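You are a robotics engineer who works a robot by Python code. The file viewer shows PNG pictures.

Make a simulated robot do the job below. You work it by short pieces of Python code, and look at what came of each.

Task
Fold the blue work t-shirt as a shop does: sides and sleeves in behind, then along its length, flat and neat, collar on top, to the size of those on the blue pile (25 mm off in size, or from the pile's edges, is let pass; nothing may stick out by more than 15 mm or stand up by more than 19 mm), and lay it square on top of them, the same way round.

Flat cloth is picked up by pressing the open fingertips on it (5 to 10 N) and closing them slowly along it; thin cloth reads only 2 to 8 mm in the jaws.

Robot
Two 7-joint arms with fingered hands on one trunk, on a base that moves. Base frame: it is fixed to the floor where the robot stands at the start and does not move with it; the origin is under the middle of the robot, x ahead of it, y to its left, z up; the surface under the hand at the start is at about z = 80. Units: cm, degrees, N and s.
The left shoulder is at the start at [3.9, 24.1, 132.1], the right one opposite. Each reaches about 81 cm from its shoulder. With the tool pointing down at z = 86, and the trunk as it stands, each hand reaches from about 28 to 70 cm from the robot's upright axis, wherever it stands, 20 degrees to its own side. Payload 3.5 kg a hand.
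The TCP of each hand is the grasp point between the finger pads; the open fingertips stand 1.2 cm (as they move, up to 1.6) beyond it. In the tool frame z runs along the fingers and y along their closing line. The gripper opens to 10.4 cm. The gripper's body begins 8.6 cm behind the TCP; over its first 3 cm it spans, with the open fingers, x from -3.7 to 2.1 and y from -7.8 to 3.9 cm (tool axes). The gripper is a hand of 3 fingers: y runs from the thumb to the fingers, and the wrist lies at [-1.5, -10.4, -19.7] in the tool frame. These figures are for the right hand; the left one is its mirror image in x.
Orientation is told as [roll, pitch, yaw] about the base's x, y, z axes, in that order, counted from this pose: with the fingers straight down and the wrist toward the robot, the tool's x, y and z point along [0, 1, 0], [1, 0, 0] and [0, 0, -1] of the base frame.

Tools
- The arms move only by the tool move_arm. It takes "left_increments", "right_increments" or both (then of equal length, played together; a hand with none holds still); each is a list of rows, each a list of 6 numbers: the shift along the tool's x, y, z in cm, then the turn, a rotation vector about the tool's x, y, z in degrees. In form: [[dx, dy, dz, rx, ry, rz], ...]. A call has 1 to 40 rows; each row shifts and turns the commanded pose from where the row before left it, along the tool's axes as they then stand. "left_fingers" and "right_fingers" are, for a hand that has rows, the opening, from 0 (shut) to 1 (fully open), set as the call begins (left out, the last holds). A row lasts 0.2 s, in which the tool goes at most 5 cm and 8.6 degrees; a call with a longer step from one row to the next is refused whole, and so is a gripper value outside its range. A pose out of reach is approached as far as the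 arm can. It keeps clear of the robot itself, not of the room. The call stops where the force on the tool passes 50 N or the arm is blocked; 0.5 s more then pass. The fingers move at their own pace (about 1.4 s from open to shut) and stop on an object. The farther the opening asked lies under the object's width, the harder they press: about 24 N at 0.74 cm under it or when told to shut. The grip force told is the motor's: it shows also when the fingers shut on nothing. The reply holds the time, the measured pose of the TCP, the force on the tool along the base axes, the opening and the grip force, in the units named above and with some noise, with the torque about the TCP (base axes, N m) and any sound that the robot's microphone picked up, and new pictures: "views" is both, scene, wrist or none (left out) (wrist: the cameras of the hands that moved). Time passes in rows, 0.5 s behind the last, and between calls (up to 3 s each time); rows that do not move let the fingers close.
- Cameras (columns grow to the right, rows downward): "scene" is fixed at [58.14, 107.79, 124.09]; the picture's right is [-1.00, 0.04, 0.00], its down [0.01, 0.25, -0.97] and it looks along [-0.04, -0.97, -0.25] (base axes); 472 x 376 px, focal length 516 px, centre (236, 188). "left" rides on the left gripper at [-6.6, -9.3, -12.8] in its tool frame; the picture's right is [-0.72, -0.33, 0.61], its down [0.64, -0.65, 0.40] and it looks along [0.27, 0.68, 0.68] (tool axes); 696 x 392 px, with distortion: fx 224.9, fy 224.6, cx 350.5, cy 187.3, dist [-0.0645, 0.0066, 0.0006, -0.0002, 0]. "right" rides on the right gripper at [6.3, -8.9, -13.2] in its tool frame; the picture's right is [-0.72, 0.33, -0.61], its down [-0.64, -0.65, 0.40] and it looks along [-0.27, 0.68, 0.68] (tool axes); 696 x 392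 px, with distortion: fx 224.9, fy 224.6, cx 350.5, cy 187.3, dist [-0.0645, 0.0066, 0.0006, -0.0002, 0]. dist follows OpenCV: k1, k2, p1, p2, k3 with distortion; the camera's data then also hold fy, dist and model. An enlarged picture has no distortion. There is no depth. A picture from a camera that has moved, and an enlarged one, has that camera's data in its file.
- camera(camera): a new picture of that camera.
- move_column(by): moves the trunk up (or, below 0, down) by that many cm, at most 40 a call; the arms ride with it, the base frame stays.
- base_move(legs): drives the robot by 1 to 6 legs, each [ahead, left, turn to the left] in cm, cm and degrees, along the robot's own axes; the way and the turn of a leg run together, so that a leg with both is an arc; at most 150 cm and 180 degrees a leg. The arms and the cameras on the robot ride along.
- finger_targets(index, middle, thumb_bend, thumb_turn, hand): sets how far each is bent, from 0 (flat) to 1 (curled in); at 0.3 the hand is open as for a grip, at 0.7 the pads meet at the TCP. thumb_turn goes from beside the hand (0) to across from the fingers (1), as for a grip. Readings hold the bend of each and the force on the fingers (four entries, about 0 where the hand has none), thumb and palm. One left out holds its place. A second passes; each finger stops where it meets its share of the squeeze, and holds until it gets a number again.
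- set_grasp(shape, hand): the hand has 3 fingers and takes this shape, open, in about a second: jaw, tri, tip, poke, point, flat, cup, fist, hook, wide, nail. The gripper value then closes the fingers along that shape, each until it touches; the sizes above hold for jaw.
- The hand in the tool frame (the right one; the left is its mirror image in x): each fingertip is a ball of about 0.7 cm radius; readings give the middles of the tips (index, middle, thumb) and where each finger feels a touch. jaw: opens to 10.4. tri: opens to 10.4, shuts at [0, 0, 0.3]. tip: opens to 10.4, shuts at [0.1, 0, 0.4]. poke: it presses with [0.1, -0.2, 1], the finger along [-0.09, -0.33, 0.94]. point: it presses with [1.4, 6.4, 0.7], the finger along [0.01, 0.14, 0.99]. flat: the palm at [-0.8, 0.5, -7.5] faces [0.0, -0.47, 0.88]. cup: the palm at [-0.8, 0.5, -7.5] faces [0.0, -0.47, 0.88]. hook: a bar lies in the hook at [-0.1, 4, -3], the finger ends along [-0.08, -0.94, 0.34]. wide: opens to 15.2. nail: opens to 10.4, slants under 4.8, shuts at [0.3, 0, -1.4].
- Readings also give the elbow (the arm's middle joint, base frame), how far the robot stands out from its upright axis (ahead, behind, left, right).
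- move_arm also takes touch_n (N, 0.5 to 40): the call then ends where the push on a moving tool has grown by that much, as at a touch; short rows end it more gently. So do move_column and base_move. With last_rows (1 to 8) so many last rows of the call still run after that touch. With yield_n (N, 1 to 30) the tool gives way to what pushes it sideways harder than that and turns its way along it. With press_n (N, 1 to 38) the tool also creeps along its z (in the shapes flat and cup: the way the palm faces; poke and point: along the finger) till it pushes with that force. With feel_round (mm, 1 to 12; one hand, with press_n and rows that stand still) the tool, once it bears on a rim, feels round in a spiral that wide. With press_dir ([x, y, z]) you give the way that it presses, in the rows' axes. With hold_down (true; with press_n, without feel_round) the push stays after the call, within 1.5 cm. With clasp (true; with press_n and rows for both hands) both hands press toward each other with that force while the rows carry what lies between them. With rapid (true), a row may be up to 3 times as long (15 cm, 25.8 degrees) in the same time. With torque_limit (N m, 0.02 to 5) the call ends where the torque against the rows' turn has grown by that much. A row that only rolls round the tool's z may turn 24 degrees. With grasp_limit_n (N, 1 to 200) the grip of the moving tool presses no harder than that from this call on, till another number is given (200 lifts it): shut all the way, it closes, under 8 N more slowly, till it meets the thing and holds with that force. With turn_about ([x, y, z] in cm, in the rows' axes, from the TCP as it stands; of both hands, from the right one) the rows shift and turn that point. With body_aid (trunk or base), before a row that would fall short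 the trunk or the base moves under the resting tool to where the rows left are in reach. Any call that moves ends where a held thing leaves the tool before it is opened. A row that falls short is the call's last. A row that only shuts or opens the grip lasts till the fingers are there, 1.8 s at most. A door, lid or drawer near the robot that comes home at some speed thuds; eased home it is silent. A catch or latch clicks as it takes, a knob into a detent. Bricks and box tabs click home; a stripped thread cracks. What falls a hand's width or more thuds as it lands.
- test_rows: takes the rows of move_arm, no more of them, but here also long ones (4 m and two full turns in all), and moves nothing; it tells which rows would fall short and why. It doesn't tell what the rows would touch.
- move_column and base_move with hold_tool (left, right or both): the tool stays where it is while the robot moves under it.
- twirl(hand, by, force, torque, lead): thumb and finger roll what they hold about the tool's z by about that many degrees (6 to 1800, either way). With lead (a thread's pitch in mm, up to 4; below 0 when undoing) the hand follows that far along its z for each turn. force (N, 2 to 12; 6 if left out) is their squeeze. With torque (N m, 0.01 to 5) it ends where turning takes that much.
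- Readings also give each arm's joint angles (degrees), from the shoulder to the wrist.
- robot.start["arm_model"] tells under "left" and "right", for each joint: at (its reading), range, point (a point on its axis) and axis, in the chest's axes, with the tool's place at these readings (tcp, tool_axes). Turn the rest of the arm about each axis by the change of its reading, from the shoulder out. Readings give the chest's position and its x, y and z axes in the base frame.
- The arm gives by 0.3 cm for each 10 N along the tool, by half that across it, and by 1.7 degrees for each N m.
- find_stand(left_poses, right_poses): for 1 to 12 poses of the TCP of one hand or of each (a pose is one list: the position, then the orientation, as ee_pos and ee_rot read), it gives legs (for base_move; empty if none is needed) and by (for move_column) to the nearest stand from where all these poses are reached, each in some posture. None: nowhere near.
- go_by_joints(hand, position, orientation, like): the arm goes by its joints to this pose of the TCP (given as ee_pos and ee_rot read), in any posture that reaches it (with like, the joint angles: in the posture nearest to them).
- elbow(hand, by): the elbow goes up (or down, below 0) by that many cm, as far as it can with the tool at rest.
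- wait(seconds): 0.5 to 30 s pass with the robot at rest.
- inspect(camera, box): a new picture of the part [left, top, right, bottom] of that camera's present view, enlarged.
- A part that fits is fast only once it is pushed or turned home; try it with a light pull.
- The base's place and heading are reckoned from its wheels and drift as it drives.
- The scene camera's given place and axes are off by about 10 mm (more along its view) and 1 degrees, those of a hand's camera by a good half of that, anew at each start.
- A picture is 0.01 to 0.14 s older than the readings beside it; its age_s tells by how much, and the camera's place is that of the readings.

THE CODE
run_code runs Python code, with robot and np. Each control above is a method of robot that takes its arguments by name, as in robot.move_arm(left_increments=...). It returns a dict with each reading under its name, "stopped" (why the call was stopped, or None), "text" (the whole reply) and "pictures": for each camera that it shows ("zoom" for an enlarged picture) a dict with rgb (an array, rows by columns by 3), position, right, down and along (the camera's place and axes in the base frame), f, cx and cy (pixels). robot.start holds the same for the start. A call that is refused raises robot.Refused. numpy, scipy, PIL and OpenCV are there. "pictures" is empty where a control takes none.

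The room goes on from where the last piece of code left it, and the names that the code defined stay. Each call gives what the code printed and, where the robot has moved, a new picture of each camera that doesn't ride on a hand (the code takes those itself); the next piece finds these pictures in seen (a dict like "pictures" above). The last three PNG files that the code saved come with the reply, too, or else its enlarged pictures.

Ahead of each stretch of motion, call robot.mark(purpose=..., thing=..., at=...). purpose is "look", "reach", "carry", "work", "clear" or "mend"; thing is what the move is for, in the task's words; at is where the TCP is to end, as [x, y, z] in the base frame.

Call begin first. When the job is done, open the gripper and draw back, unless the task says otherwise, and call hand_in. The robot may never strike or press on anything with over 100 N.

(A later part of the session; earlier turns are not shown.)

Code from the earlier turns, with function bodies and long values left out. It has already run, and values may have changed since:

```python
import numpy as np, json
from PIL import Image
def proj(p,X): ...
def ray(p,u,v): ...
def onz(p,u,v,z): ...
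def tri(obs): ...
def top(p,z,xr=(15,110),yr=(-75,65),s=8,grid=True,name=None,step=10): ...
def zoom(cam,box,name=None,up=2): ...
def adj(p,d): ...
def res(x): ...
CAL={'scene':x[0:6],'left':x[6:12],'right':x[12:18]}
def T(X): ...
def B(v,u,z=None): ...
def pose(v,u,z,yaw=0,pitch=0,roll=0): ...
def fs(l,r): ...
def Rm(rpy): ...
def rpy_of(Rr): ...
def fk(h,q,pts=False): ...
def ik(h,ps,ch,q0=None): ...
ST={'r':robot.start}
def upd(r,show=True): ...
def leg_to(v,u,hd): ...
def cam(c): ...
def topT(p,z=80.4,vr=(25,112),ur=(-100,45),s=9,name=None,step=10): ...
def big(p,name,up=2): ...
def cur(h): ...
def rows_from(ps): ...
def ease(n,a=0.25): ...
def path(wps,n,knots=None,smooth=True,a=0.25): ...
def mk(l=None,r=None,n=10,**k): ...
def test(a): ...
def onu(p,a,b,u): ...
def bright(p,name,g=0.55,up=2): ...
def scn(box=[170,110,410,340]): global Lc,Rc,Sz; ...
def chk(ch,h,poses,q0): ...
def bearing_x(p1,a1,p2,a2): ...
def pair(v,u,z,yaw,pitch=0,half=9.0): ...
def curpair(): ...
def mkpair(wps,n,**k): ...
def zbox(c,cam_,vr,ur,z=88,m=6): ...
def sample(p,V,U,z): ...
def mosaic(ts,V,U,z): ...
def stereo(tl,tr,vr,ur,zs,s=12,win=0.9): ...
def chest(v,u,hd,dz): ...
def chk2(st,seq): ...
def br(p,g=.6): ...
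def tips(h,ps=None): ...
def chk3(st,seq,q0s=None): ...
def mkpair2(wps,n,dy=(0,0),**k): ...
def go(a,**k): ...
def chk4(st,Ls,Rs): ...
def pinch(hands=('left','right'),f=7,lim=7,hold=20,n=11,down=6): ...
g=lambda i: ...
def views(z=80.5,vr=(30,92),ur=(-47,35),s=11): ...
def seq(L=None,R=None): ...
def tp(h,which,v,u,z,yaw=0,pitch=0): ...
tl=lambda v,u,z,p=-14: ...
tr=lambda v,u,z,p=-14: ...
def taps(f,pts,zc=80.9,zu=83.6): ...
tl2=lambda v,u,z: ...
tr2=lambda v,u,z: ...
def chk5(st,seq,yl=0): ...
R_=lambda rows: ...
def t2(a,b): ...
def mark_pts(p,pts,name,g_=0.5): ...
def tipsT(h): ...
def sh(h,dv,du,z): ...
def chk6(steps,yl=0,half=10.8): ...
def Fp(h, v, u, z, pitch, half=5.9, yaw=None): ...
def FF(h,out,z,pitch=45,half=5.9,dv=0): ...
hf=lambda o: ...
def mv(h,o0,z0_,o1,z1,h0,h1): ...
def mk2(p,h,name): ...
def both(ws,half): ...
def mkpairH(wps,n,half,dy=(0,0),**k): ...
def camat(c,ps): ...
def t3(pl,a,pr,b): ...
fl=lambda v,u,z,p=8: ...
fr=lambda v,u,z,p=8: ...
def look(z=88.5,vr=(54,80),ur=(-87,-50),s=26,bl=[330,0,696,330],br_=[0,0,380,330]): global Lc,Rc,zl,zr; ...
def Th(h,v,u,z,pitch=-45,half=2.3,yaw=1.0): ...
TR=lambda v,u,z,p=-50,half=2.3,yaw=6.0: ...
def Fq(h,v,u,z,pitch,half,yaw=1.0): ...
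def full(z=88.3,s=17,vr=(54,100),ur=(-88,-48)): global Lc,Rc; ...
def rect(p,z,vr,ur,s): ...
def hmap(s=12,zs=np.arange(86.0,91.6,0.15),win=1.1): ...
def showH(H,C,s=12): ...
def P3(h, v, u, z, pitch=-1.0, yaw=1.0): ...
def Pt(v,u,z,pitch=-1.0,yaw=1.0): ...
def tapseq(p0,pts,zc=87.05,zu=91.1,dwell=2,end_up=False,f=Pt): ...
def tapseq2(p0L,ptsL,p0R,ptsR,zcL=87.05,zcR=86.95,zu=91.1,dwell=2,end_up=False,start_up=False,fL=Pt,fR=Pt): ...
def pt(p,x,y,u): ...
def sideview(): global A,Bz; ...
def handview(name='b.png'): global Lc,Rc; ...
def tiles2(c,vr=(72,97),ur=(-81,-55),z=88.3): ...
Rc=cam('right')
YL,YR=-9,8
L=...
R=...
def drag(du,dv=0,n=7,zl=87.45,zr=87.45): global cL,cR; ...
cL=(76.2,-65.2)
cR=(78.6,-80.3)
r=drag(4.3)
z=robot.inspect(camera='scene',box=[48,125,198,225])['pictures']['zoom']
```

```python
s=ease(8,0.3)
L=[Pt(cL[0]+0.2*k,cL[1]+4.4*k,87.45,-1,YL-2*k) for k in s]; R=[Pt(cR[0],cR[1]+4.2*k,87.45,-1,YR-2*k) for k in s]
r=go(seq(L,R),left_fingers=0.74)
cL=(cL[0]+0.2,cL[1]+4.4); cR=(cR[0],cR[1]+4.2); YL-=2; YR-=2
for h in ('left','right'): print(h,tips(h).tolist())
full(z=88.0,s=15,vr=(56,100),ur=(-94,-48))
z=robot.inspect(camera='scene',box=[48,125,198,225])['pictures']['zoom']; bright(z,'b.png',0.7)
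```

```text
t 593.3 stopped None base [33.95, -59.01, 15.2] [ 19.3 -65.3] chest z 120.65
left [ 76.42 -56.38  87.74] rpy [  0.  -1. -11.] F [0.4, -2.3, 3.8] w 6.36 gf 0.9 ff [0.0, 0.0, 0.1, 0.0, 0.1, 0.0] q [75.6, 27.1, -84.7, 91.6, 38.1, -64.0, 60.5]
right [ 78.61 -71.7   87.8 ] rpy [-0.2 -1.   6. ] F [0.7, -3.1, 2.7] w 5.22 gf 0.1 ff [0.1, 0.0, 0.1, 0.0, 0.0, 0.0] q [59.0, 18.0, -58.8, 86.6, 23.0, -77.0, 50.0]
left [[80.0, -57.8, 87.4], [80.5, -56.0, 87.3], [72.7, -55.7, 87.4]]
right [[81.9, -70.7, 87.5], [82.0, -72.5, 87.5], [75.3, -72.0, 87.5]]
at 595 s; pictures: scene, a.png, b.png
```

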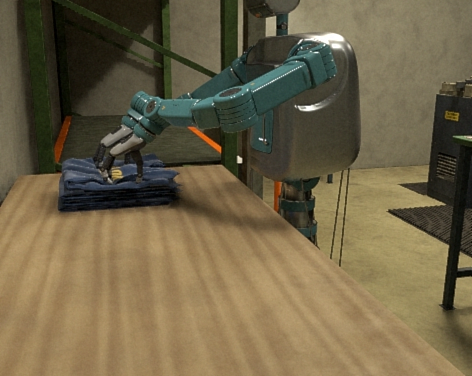

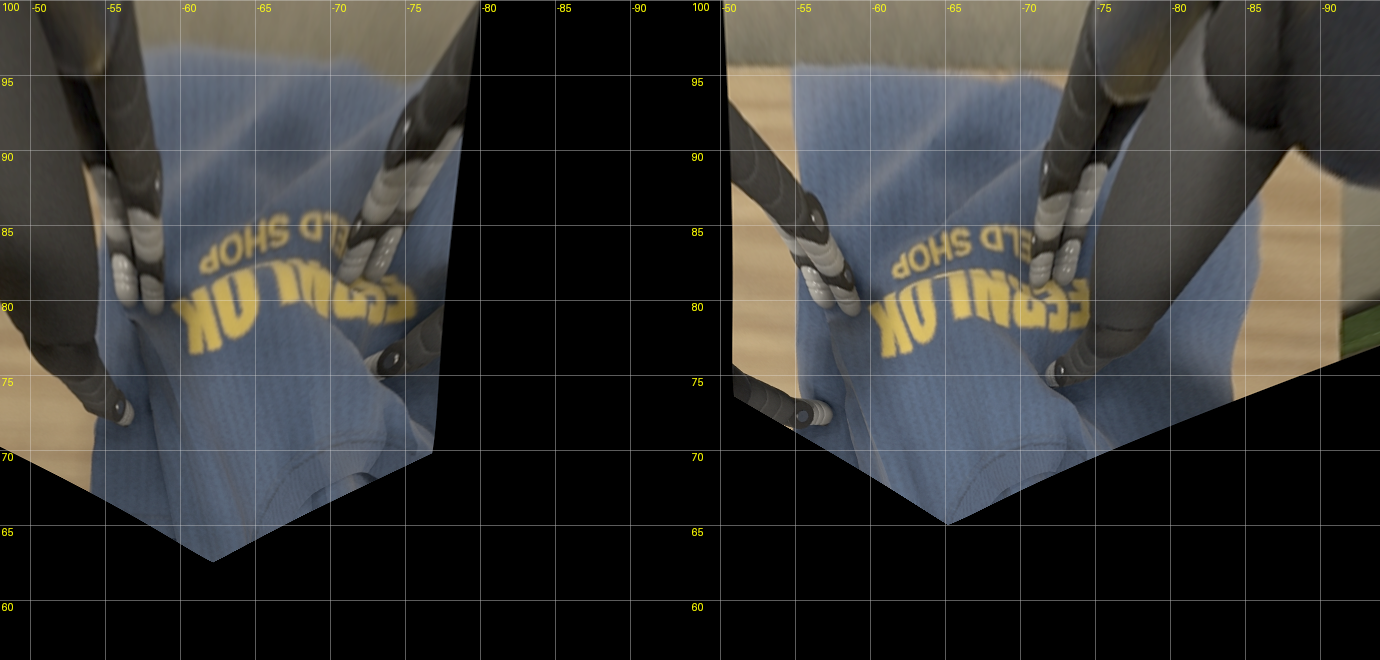

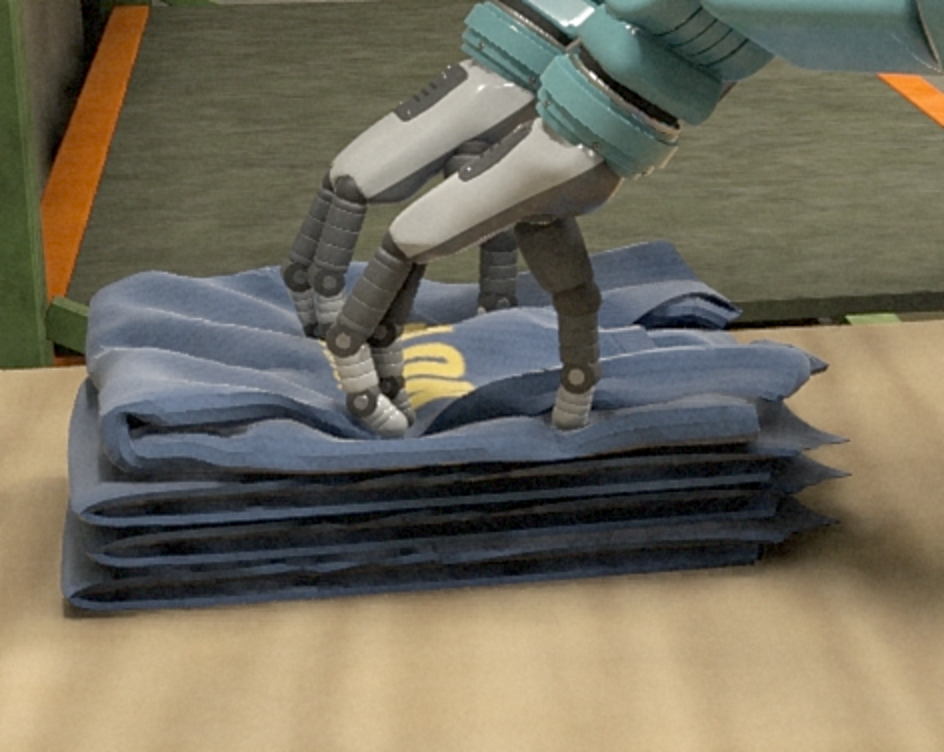

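```python
robot.mark(purpose='look',thing='blue work t-shirt',at=B(68,-56.5,102).tolist())
r=upd(robot.move_column(by=13.5))
r=go(mk([pose(68,-56.5,102,1,6)],[pose(68,-80,102,1,6)],n=8),left_fingers=0.5,right_fingers=0.5)
full(z=88.3,s=15,vr=(54,100),ur=(-94,-48))
z=robot.inspect(camera='scene',box=[48,125,198,225])['pictures']['zoom']; bright(z,'b.png',0.7)
handview('c.png')
```

```text
t 597.4 stopped None base [33.95, -59.01, 15.2] [ 19.3 -65.3] chest z 134.1
left [ 76.4  -56.26 101.03] rpy [  0.1  -0.8 -11. ] F [-0.6, 0.8, 1.2] w 7.84 gf 0.0 ff [0.0, 0.0, 0.0, 0.0, 0.1, 0.1] q [53.1, 17.5, -54.7, 82.9, 26.7, -71.6, 37.4]
right [ 78.64 -71.57 101.14] rpy [ 0.1 -1.   6.2] F [0.4, -0.6, 0.0] w 5.22 gf 0.1 ff [0.0, 0.0, 0.0, 0.0, 0.1, 0.0] q [46.7, 6.3, -38.7, 77.3, 11.3, -76.7, 32.4]
t 599.4 stopped None base [33.95, -59.01, 15.2] [ 19.3 -65.3] chest z 134.1
left [ 67.99 -56.48 102.09] rpy [-0.1  6.1  1.1] F [0.3, 0.0, 0.9] w 5.22 gf 0.0 ff [0.1, 0.0, 0.0, 0.0, 0.0, 0.0] q [47.9, 18.6, -53.9, 100.7, 22.8, -93.7, 54.1]
right [ 67.96 -80.05 102.08] rpy [-0.1  5.6  0.7] F [0.2, -0.4, -0.8] w 5.25 gf 0.1 ff [0.0, 0.0, 0.1, 0.0, 0.0, 0.0] q [35.3, 23.2, -36.1, 108.6, 19.0, -95.6, 40.6]
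at 599 s; pictures: scene, a.png, b.png, c.png
```

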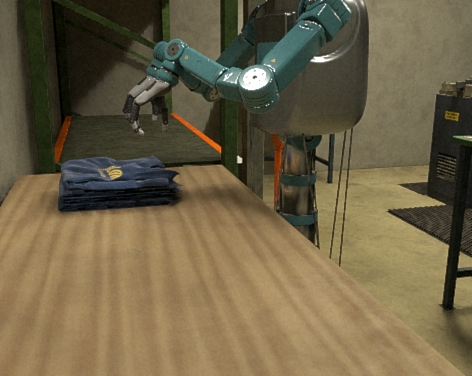

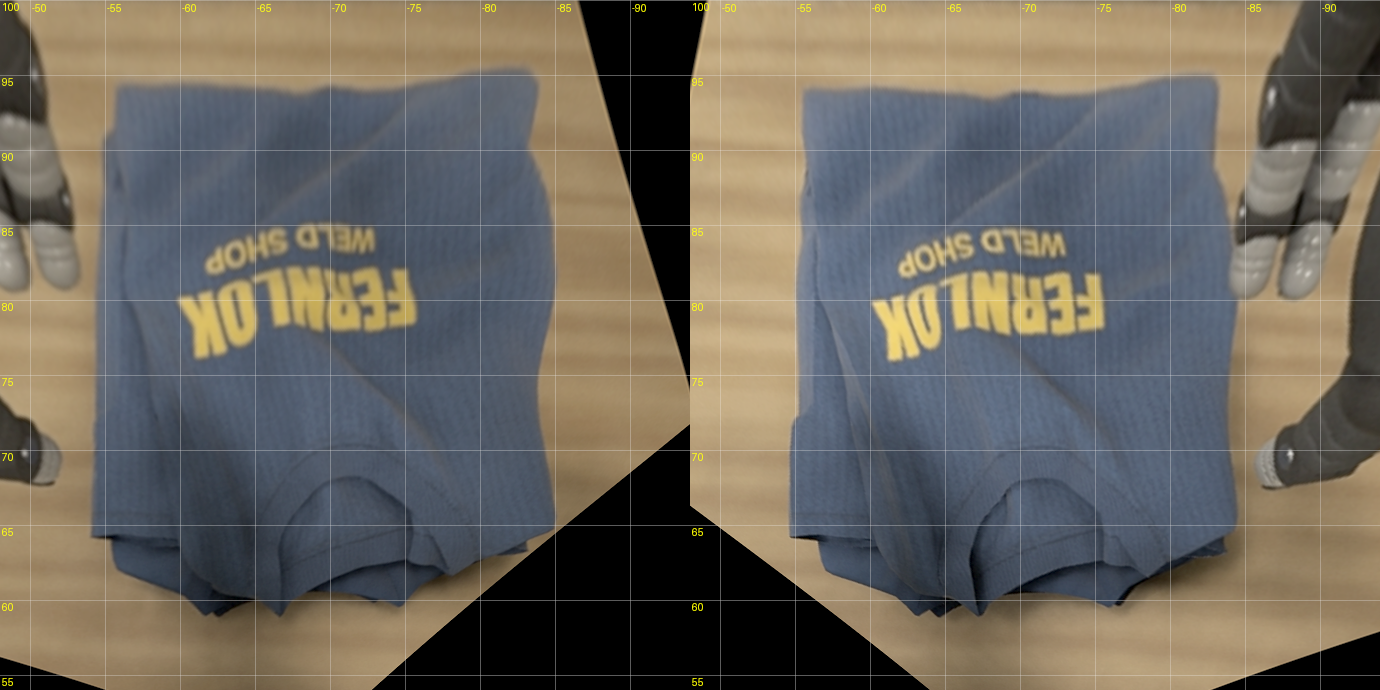

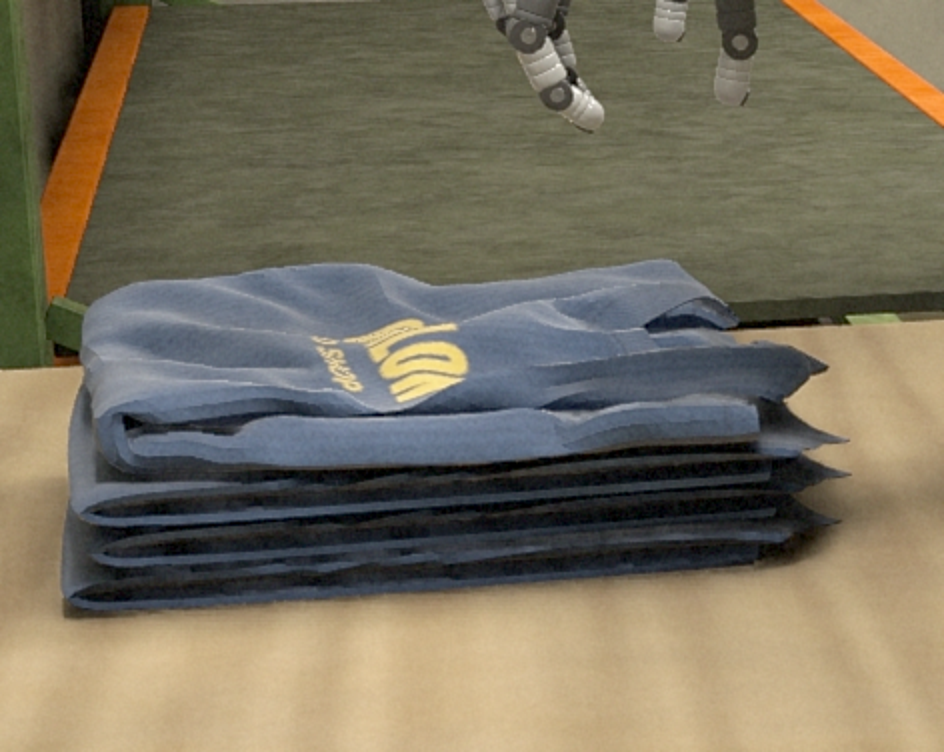

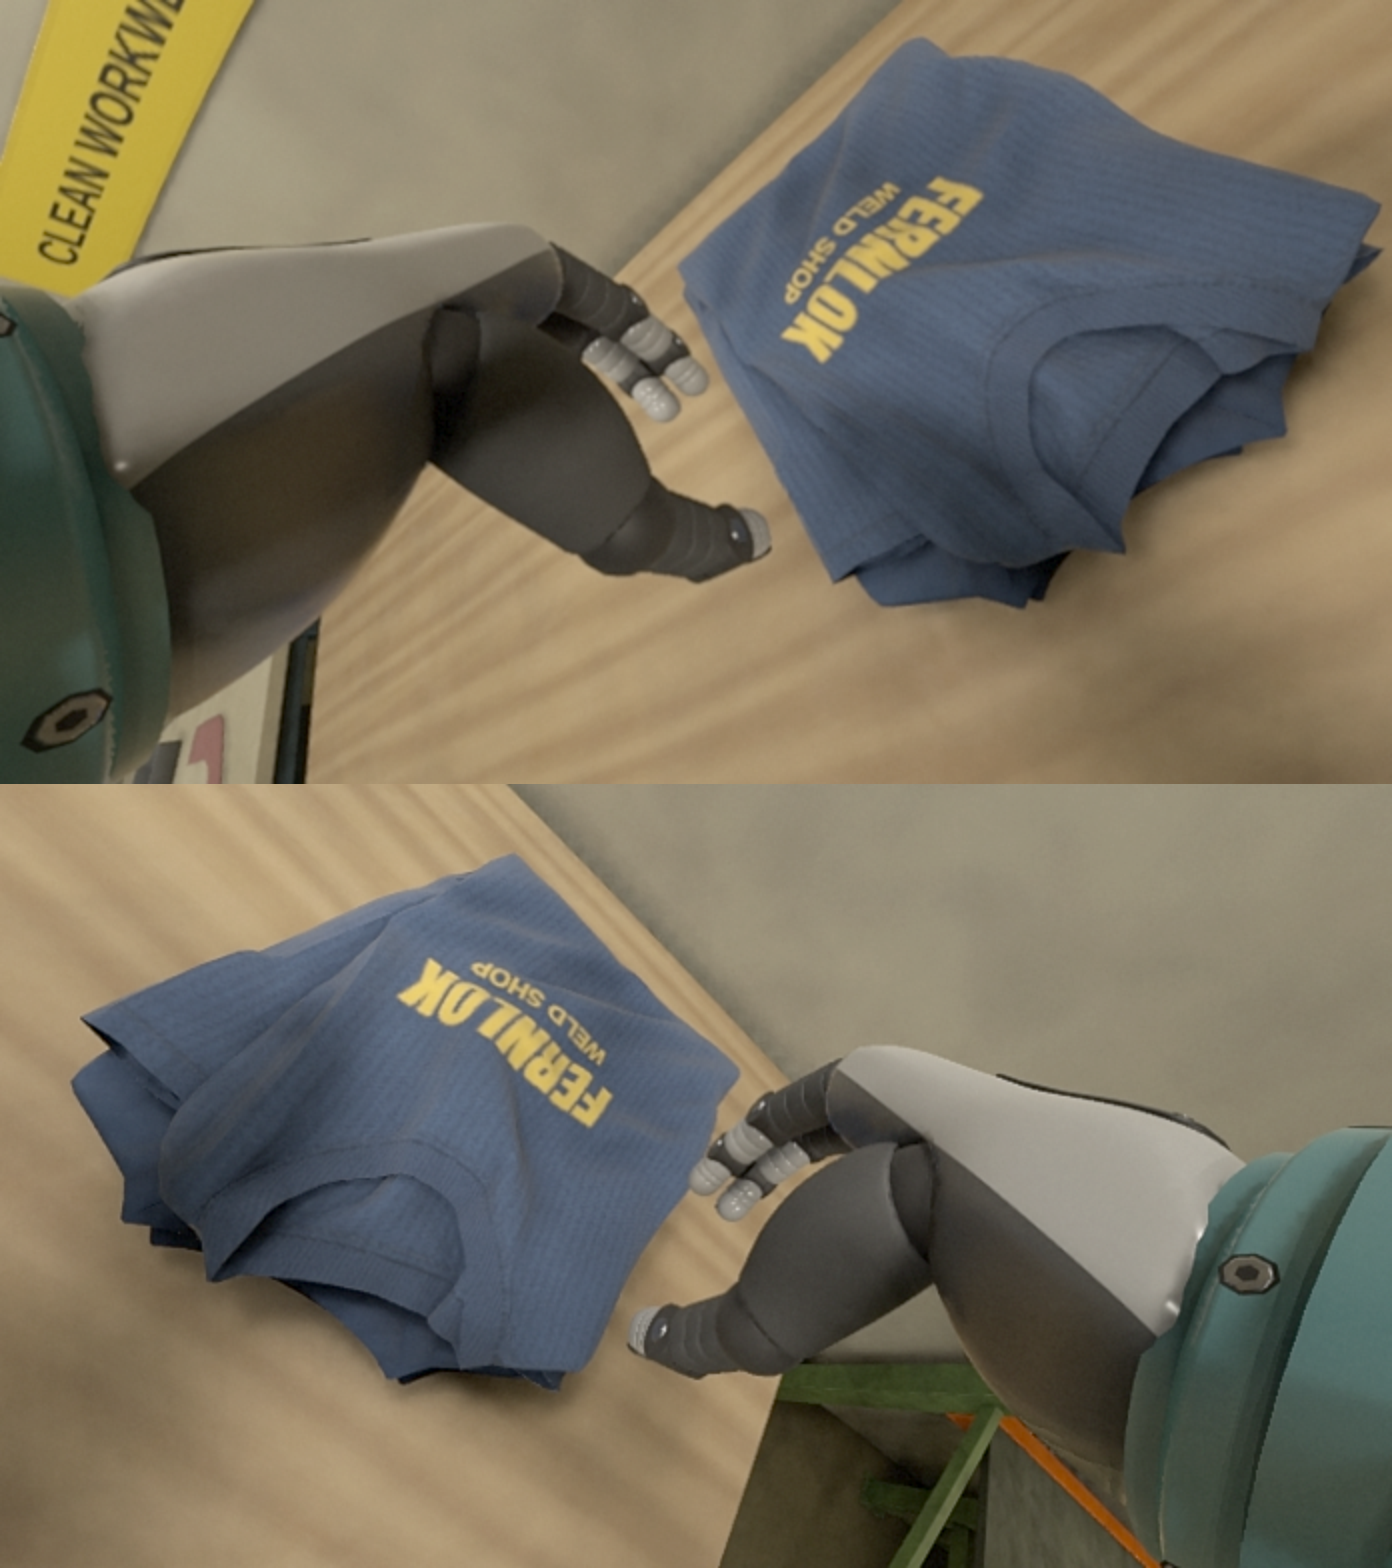

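```python
Hm,Cm=hmap(); showH(Hm,Cm)
zl=adj(zoom('left',[400,150,620,320]),CAL['left']); zl2=adj(zoom('left',[540,40,696,240]),CAL['left'])
zr=adj(zoom('right',[20,70,220,270]),CAL['right']); zr2=adj(zoom('right',[160,170,380,330]),CAL['right'])
def sheet(ps,name,g=0.6,hh=700):
    ims=[Image.fromarray((255*(p['rgb']/255.)**g).astype(np.uint8)) for p in ps]
    ims=[im.resize((int(im.width*hh/im.height),hh),Image.BICUBIC) for im in ims]
    W=Image.new('RGB',(sum(i.width for i in ims),hh)); x=0
    for im in ims: W.paste(im,(x,0)); x+=im.width
    W.save(name); return [i.size for i in ims]
print(sheet([zl,zr],'a.png'),sheet([zl2,zr2],'b.png'))
```

```text
v\u   -55   -57   -59   -61   -63   -65   -67   -69   -71   -73   -75   -77   -79   -81
   93   88.7  91.6  91.6  91.6  90.4  90.5  90.2  88.3  90.5  91.6  91.6  87.5     .  91.6
   91   86.2     .  89.3  90.8  90.7  91.6  90.4  87.7  87.7  87.5  87.5  87.5     .  89.6
   89      .     .  86.8  88.4  88.7  91.6  87.8  87.7  87.7  88.7  89.0     .     .     .
   87      .     .  88.6  88.6  88.6  88.4  88.4  88.7  88.9  88.7  88.9     .  89.6  89.9
   85      .     .  88.4  88.1  88.4  88.7  88.9  89.0  88.7  88.4  88.4     .     .  90.1
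   83      .  88.0  87.8  88.0  88.3  88.6  88.9  89.0  88.6  88.1  88.0  88.0     .     .
   81   87.7  87.8  87.7  88.0  88.4  88.7  89.2  89.0  88.4  88.3  88.1  88.1     .     .
   79      .  88.0  87.8  88.0  88.6  89.2  89.5  89.0  88.7  88.4  88.4  88.6     .     .
   77      .  88.1  87.8  87.7  88.0  88.9  89.5  89.0  88.9  88.6  88.4  88.4     .     .
   75      .  87.5  87.5  87.7  87.7  87.8  89.6  91.6  89.3  89.3  88.1     .  89.3  88.0
   73      .  87.4  87.5     .  87.5  87.5     .  89.6  89.8  89.6  89.6     .  89.5  87.8
   71   87.2  87.2  87.5     .  87.5  87.4     .  88.9  88.9  89.6  89.6     .  89.5  87.8
   69   87.4  87.2  87.1     .     .  87.5  87.5  88.1  88.1  88.0  88.0  89.5  89.5  89.5
   67   87.2  87.2  87.2     .  88.7  87.7  87.7  88.0  88.1  88.1  88.4  89.6  89.5  89.5
   65   86.5  86.0  86.9  87.1  88.6  87.8  87.7  87.7  87.8  88.0  88.3  88.4     .  88.0
   63   86.0  86.0  86.8  86.9  88.1  88.0  87.8  87.2  86.2  86.2  87.4  86.9  88.0  86.3
   61      .  86.0  86.0     .  86.6     .  87.7  86.6  86.2  86.0  86.3     .     .     .
[(1249, 700), (1249, 700)] [(1249, 700), (1249, 700)]
at 599 s; pictures: none, as the robot has not moved
```

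```python
def sheet(ps,name,g=0.6,ww=1100):
    ims=[Image.fromarray((255*(p['rgb']/255.)**g).astype(np.uint8)) for p in ps]
    ims=[im.resize((ww,int(im.height*ww/im.width)),Image.BICUBIC) for im in ims]
    W=Image.new('RGB',(ww,sum(i.height for i in ims))); y=0
    for im in ims: W.paste(im,(0,y)); y+=im.height
    W.save(name); return [i.size for i in ims]
zl=adj(zoom('left',[400,190,600,310]),CAL['left']); zl2=adj(zoom('left',[520,70,696,230]),CAL['left'])
zr=adj(zoom('right',[20,90,220,260]),CAL['right']); zr2=adj(zoom('right',[170,220,350,320]),CAL['right'])
print(sheet([zl,zr],'a.png'),sheet([zl2,zr2],'b.png'))
```

```text
[(1100, 616), (1100, 616)] [(1100, 616), (1100, 616)]
at 599 s; pictures: a.png, b.png
```

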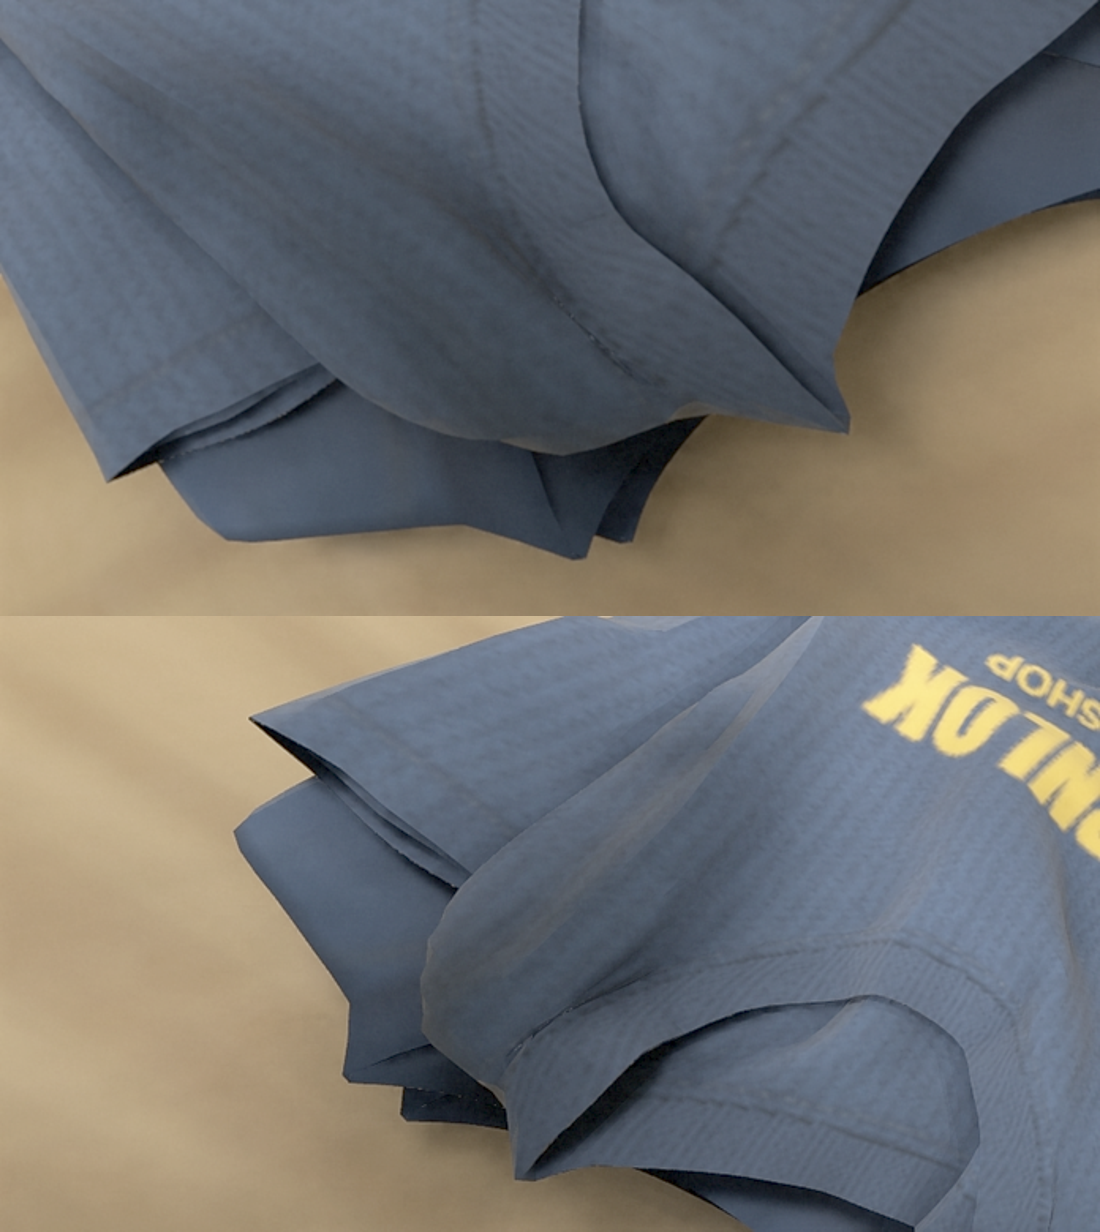

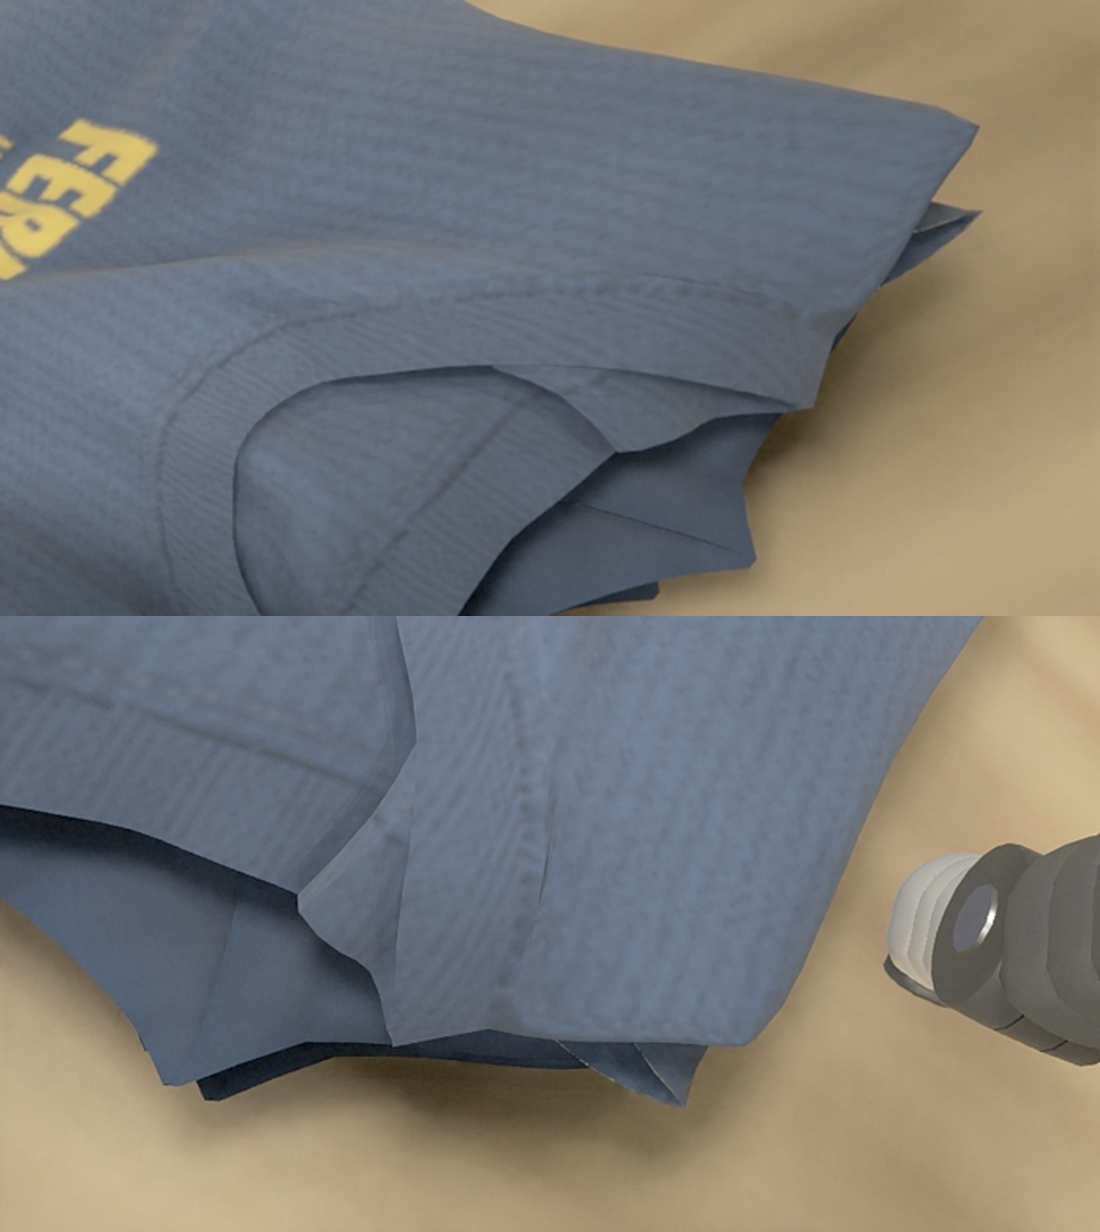

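```python
def t4(pl,a,pr,b,ww=1100):
    sl=pl['rgb'].shape[1]/ww; sr=pr['rgb'].shape[1]/ww
    X,e=tri([(pl,a[0]*sl,a[1]*sl),(pr,b[0]*sr,b[1]*sr)]); return T(X).round(1).tolist(),np.round(e,2)
print('collar L tip',t4(zl,(848,432),zr,(523,562)))
print('hem L corner',t4(zl,(108,481),zr,(250,102)))
print('shoulder end',t4(zl,(560,455),zr,(428,424)), t4(zl,(480,440),zr,(428,326)), t4(zl,(710,413),zr,(505,478)))
print('edge at hem',t4(zl,(335,378),zr,(460,270)))
print('pile L corner',t4(zl,(228,540),zr,(235,214)),'pile collar',t4(zl,(578,557),zr,(346,463)))
print('R shoulder',t4(zl2,(978,125),zr2,(750,428)),'R hem',t4(zl2,(980,212),zr2,(685,490)),'R collar',t4(zl2,(812,408),zr2,(395,428)),'pleat',t4(zl2,(617,452),zr2,(298,285)))
s=zl['rgb'].shape[1]/1100
print([[T(onz(zl,x*s,y*s,z)).round(1).tolist() for z in (87.8,88.8)] for x,y in ((30,80),(160,215),(260,310),(335,378),(420,428),(560,455))])
```

```text
collar L tip ([58.9, -66.9, 86.6], array([[-1.9, -1.9],
       [-1.6,  1.1]]))
hem L corner ([64.5, -53.5, 86.7], array([[-0.1, -0.1],
       [-0.1, -0. ]]))
shoulder end ([60.5, -62.5, 86.3], array([[ 1.1,  1.4],
       [ 1.4, -0.9]])) ([61.7, -61.6, 89.1], array([[ -8.1, -12.2],
       [-12.6,   5.7]])) ([60.2, -65.2, 87.8], array([[-3.5, -4. ],
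       [-3.6,  2.2]]))
edge at hem ([63.8, -59.7, 86.9], array([[-0.1, -0.1],
       [-0.1,  0. ]]))
pile L corner ([62.2, -55.0, 85.1], array([[-0.6, -1. ],
       [-1.3,  0.4]])) pile collar ([58.8, -61.4, 84.1], array([[-0.2, -0.3],
       [-0.3,  0.1]]))
R shoulder ([64.5, -83.8, 89.7], array([[ 1.4,  0.7],
       [ 0.9, -1.3]])) R hem ([63.4, -84.3, 86.8], array([[ 1.2,  0.6],
       [ 0.8, -1.2]])) R collar ([61.7, -78.7, 87.2], array([[-0. ,  0.1],
       [ 0.1, -0.1]])) pleat ([62.8, -75.6, 87.1], array([[ 1.6,  1.2],
       [ 1.8, -2. ]]))
[[[74.3, -57.8, 87.8], [73.8, -58.0, 88.8]], [[68.9, -58.7, 87.8], [68.6, -58.8, 88.8]], [[65.8, -59.3, 87.8], [65.6, -59.5, 88.8]], [[63.7, -59.8, 87.8], [63.6, -59.9, 88.8]], [[62.1, -60.7, 87.8], [62.0, -60.8, 88.8]], [[60.6, -62.6, 87.8], [60.6, -62.6, 88.8]]]
at 599 s; pictures: none, as the robot has not moved
```

```python
ps=adj(robot.camera(camera='scene')['pictures']['scene'],CAL['scene'])
for name,px in [('post near',(229,100)),('post near low',(229,163)),('post far',(45,100)),('brace a',(60,5)),('brace b',(220,75)),('orange near',(220,150)),('orange far',(58,158))]:
    print(name,[np.round(onu(ps,*px,u)+np.array([1.65,1,-0.4]),1).tolist() for u in (-110,-130,-160)])
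a=(255*(Rc['rgb']/255.)**0.6).astype(np.uint8); Image.fromarray(a).resize((1392,784),Image.BICUBIC).save('a.png')
z=zoom('scene',[0,0,300,240]); bright(z,'b.png',0.6)
print(T(ST['r']['right_elbow']))
```

```text
post near [[31.8, -109.0, 105.0], [26.6, -129.0, 103.1], [18.8, -159.0, 100.3]]
post near low [[31.8, -109.0, 79.5], [26.6, -129.0, 75.1], [18.8, -159.0, 68.4]]
post far [[100.5, -109.0, 106.4], [102.2, -129.0, 104.6], [104.7, -159.0, 102.0]]
brace a [[92.7, -109.0, 139.1], [93.6, -129.0, 140.6], [95.0, -159.0, 142.9]]
brace b [[35.4, -109.0, 114.7], [30.6, -129.0, 113.8], [23.3, -159.0, 112.4]]
orange near [[35.5, -109.0, 85.1], [30.7, -129.0, 81.2], [23.5, -159.0, 75.4]]
orange far [[97.8, -109.0, 84.9], [99.2, -129.0, 81.0], [101.3, -159.0, 75.2]]
[ 41.09126906 -99.39581282 111.4       ]
at 599 s; pictures: a.png, b.png
```

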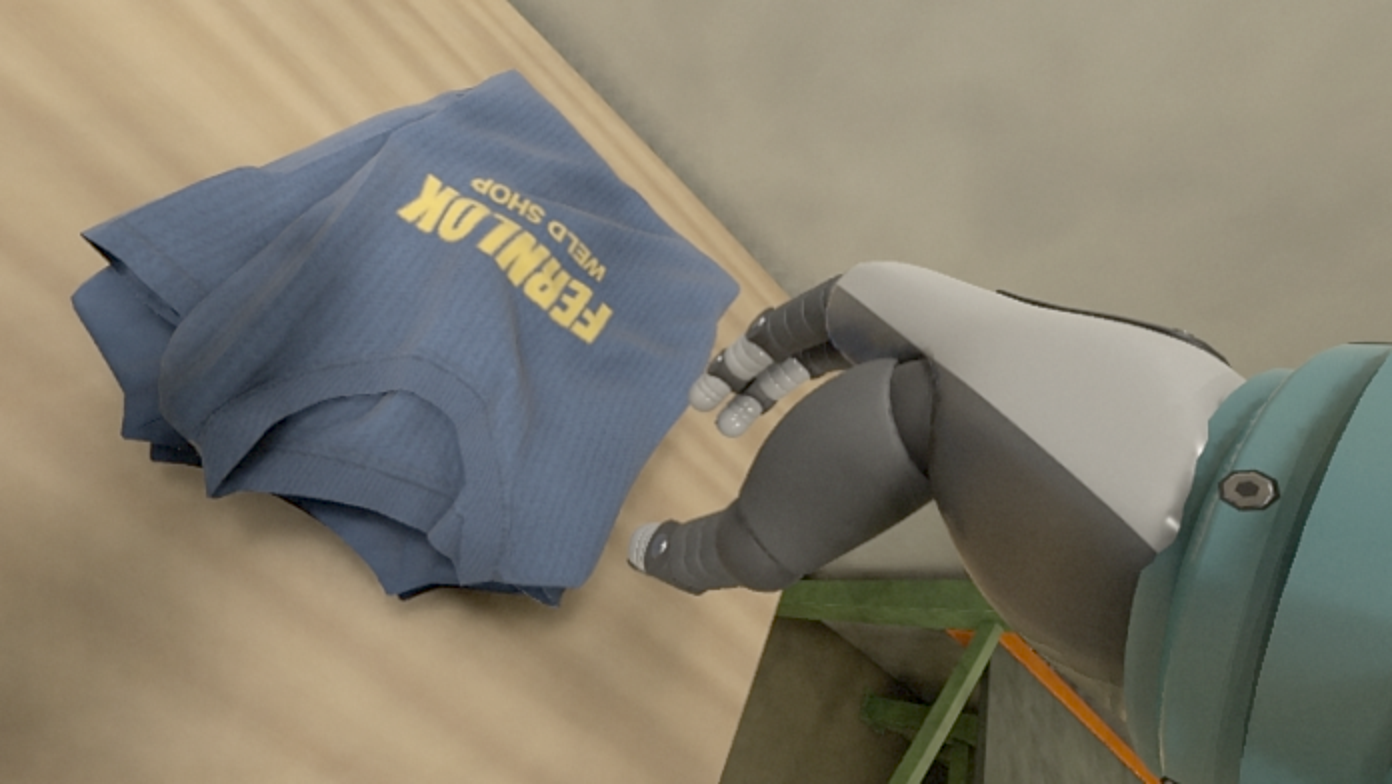

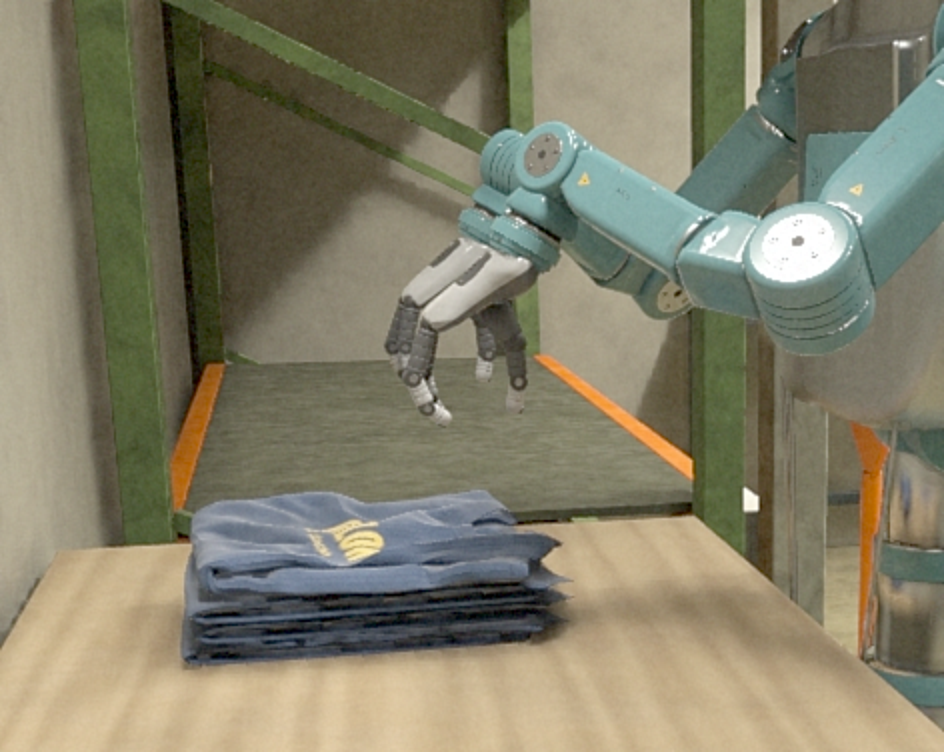

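```python
for px in ((800,598),(960,600),(1000,630)):
    d=ray(Rc,px[0]/2,px[1]/2); o=T(Rc['position']); dd=T(Rc['position']+d)-o
    print(px,(o+dd*(102-o[0])/dd[0]).round(1))
for px in ((780,590),(722,780)):
    print('table end',T(onz(Rc,px[0]/2,px[1]/2,80.1)).round(1))
```

```text
(800, 598) [ 102.  -161.1   26.3]
(960, 600) [ 102.  -160.1   68.9]
(1000, 630) [ 102.  -172.6   70.6]
table end [  76.1 -106.1   80.1]
table end [  59.7 -106.4   80.1]
at 599 s; pictures: none, as the robot has not moved
```

```python
for w in [(78,-101,88,50,-35),(78,-96,90,50,-25),(76,-95,89,60,-25),(75,-94,90,45,-15),(76,-97,87,40,-35)]:
    ps_=pose(*w); q=camat('right',ps_)
    print(w,T(q['position']).round(1),[np.round(proj(q,B(v,-83.5,88))).tolist() for v in (63,72,80,88,95)])
    print('    ',robot.test_rows(**mk(None,[pose(70,-88,99,w[3]*0.35,w[4]*0.3),ps_],n=16))['text'].split('\n')[0])
```

```text
(78, -101, 88, 50, -35) [  63.7 -108.8   93.4] [[108.0, 9.0], [221.0, 86.0], [279.0, 127.0], [318.0, 153.0], [342.0, 170.0]]
     right hand would fall short: row 14, 15, 16 (row 14: the arm is stretched; short by 0.7 cm and 1.0 degrees; the last pose is in reach with the trunk moved by -15.0 cm; with body_aid the robot looks for a place from which the rows are in reach)
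(78, -96, 90, 50, -25) [  64.5 -102.9   97.9] [[85.0, 52.0], [225.0, 116.0], [294.0, 148.0], [337.0, 169.0], [363.0, 181.0]]
     every row is in reach
(76, -95, 89, 60, -25) [  63.9 -104.1   96.9] [[168.0, 70.0], [271.0, 130.0], [328.0, 164.0], [367.0, 187.0], [391.0, 202.0]]
     right hand would fall short: row 16 (row 16: the arm is stretched; short by 0.4 cm and 1.0 degrees; the last pose is in reach with the trunk moved by -10.0 cm; with body_aid the robot looks for a place from which the rows are in reach)
(75, -94, 90, 45, -15) [ 62.1 -98.6 100.2] [[125.0, 96.0], [259.0, 133.0], [323.0, 152.0], [363.0, 163.0], [386.0, 170.0]]
     every row is in reach
(76, -97, 87, 40, -35) [  60.6 -102.2   92.4] [[96.0, 10.0], [235.0, 96.0], [293.0, 133.0], [327.0, 155.0], [346.0, 167.0]]
     every row is in reach
at 599 s; pictures: scene
```

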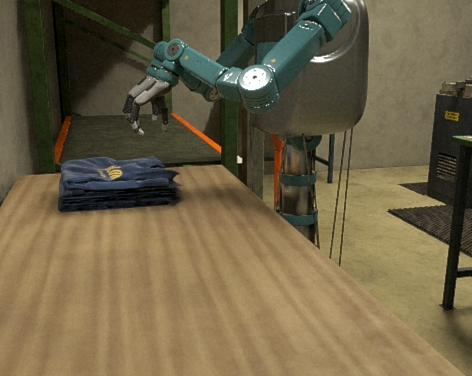

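```python
robot.mark(purpose='look',thing='blue work t-shirt',at=B(75,-97,88).tolist())
r=go(mk(None,[pose(70,-90,98,16,-8),pose(75,-97,88,45,-29)],n=14))
Rc=cam('right')
a=(255*(Rc['rgb']/255.)**0.55).astype(np.uint8); Image.fromarray(a).resize((1392,784),Image.BICUBIC).save('a.png')
zr=adj(zoom('right',[40,10,260,190]),CAL['right']); zr2=adj(zoom('right',[210,90,380,220]),CAL['right'])
sheet([zr,zr2],'b.png',0.5,1300)
```

```text
t 602.6 stopped None base [33.95, -59.01, 15.2] [ 19.3 -65.3] chest z 134.1
left [ 68.02 -56.49 102.08] rpy [-0.1  6.1  1. ] F [-0.3, 0.1, 0.8] w 5.22 gf 0.0 ff [0.0, 0.1, 0.1, 0.1, 0.0, 0.0] q [48.0, 18.6, -53.9, 100.7, 22.8, -93.7, 54.0]
right [ 75.   -96.97  87.97] rpy [  0.2 -29.1  45. ] F [0.3, -1.3, 0.7] w 5.25 gf 0.0 ff [0.0, 0.1, 0.1, 0.0, 0.0, 0.0] q [31.0, 32.5, -20.3, 41.4, 117.0, -51.9, -99.4]
at 603 s; pictures: scene, a.png, b.png
```

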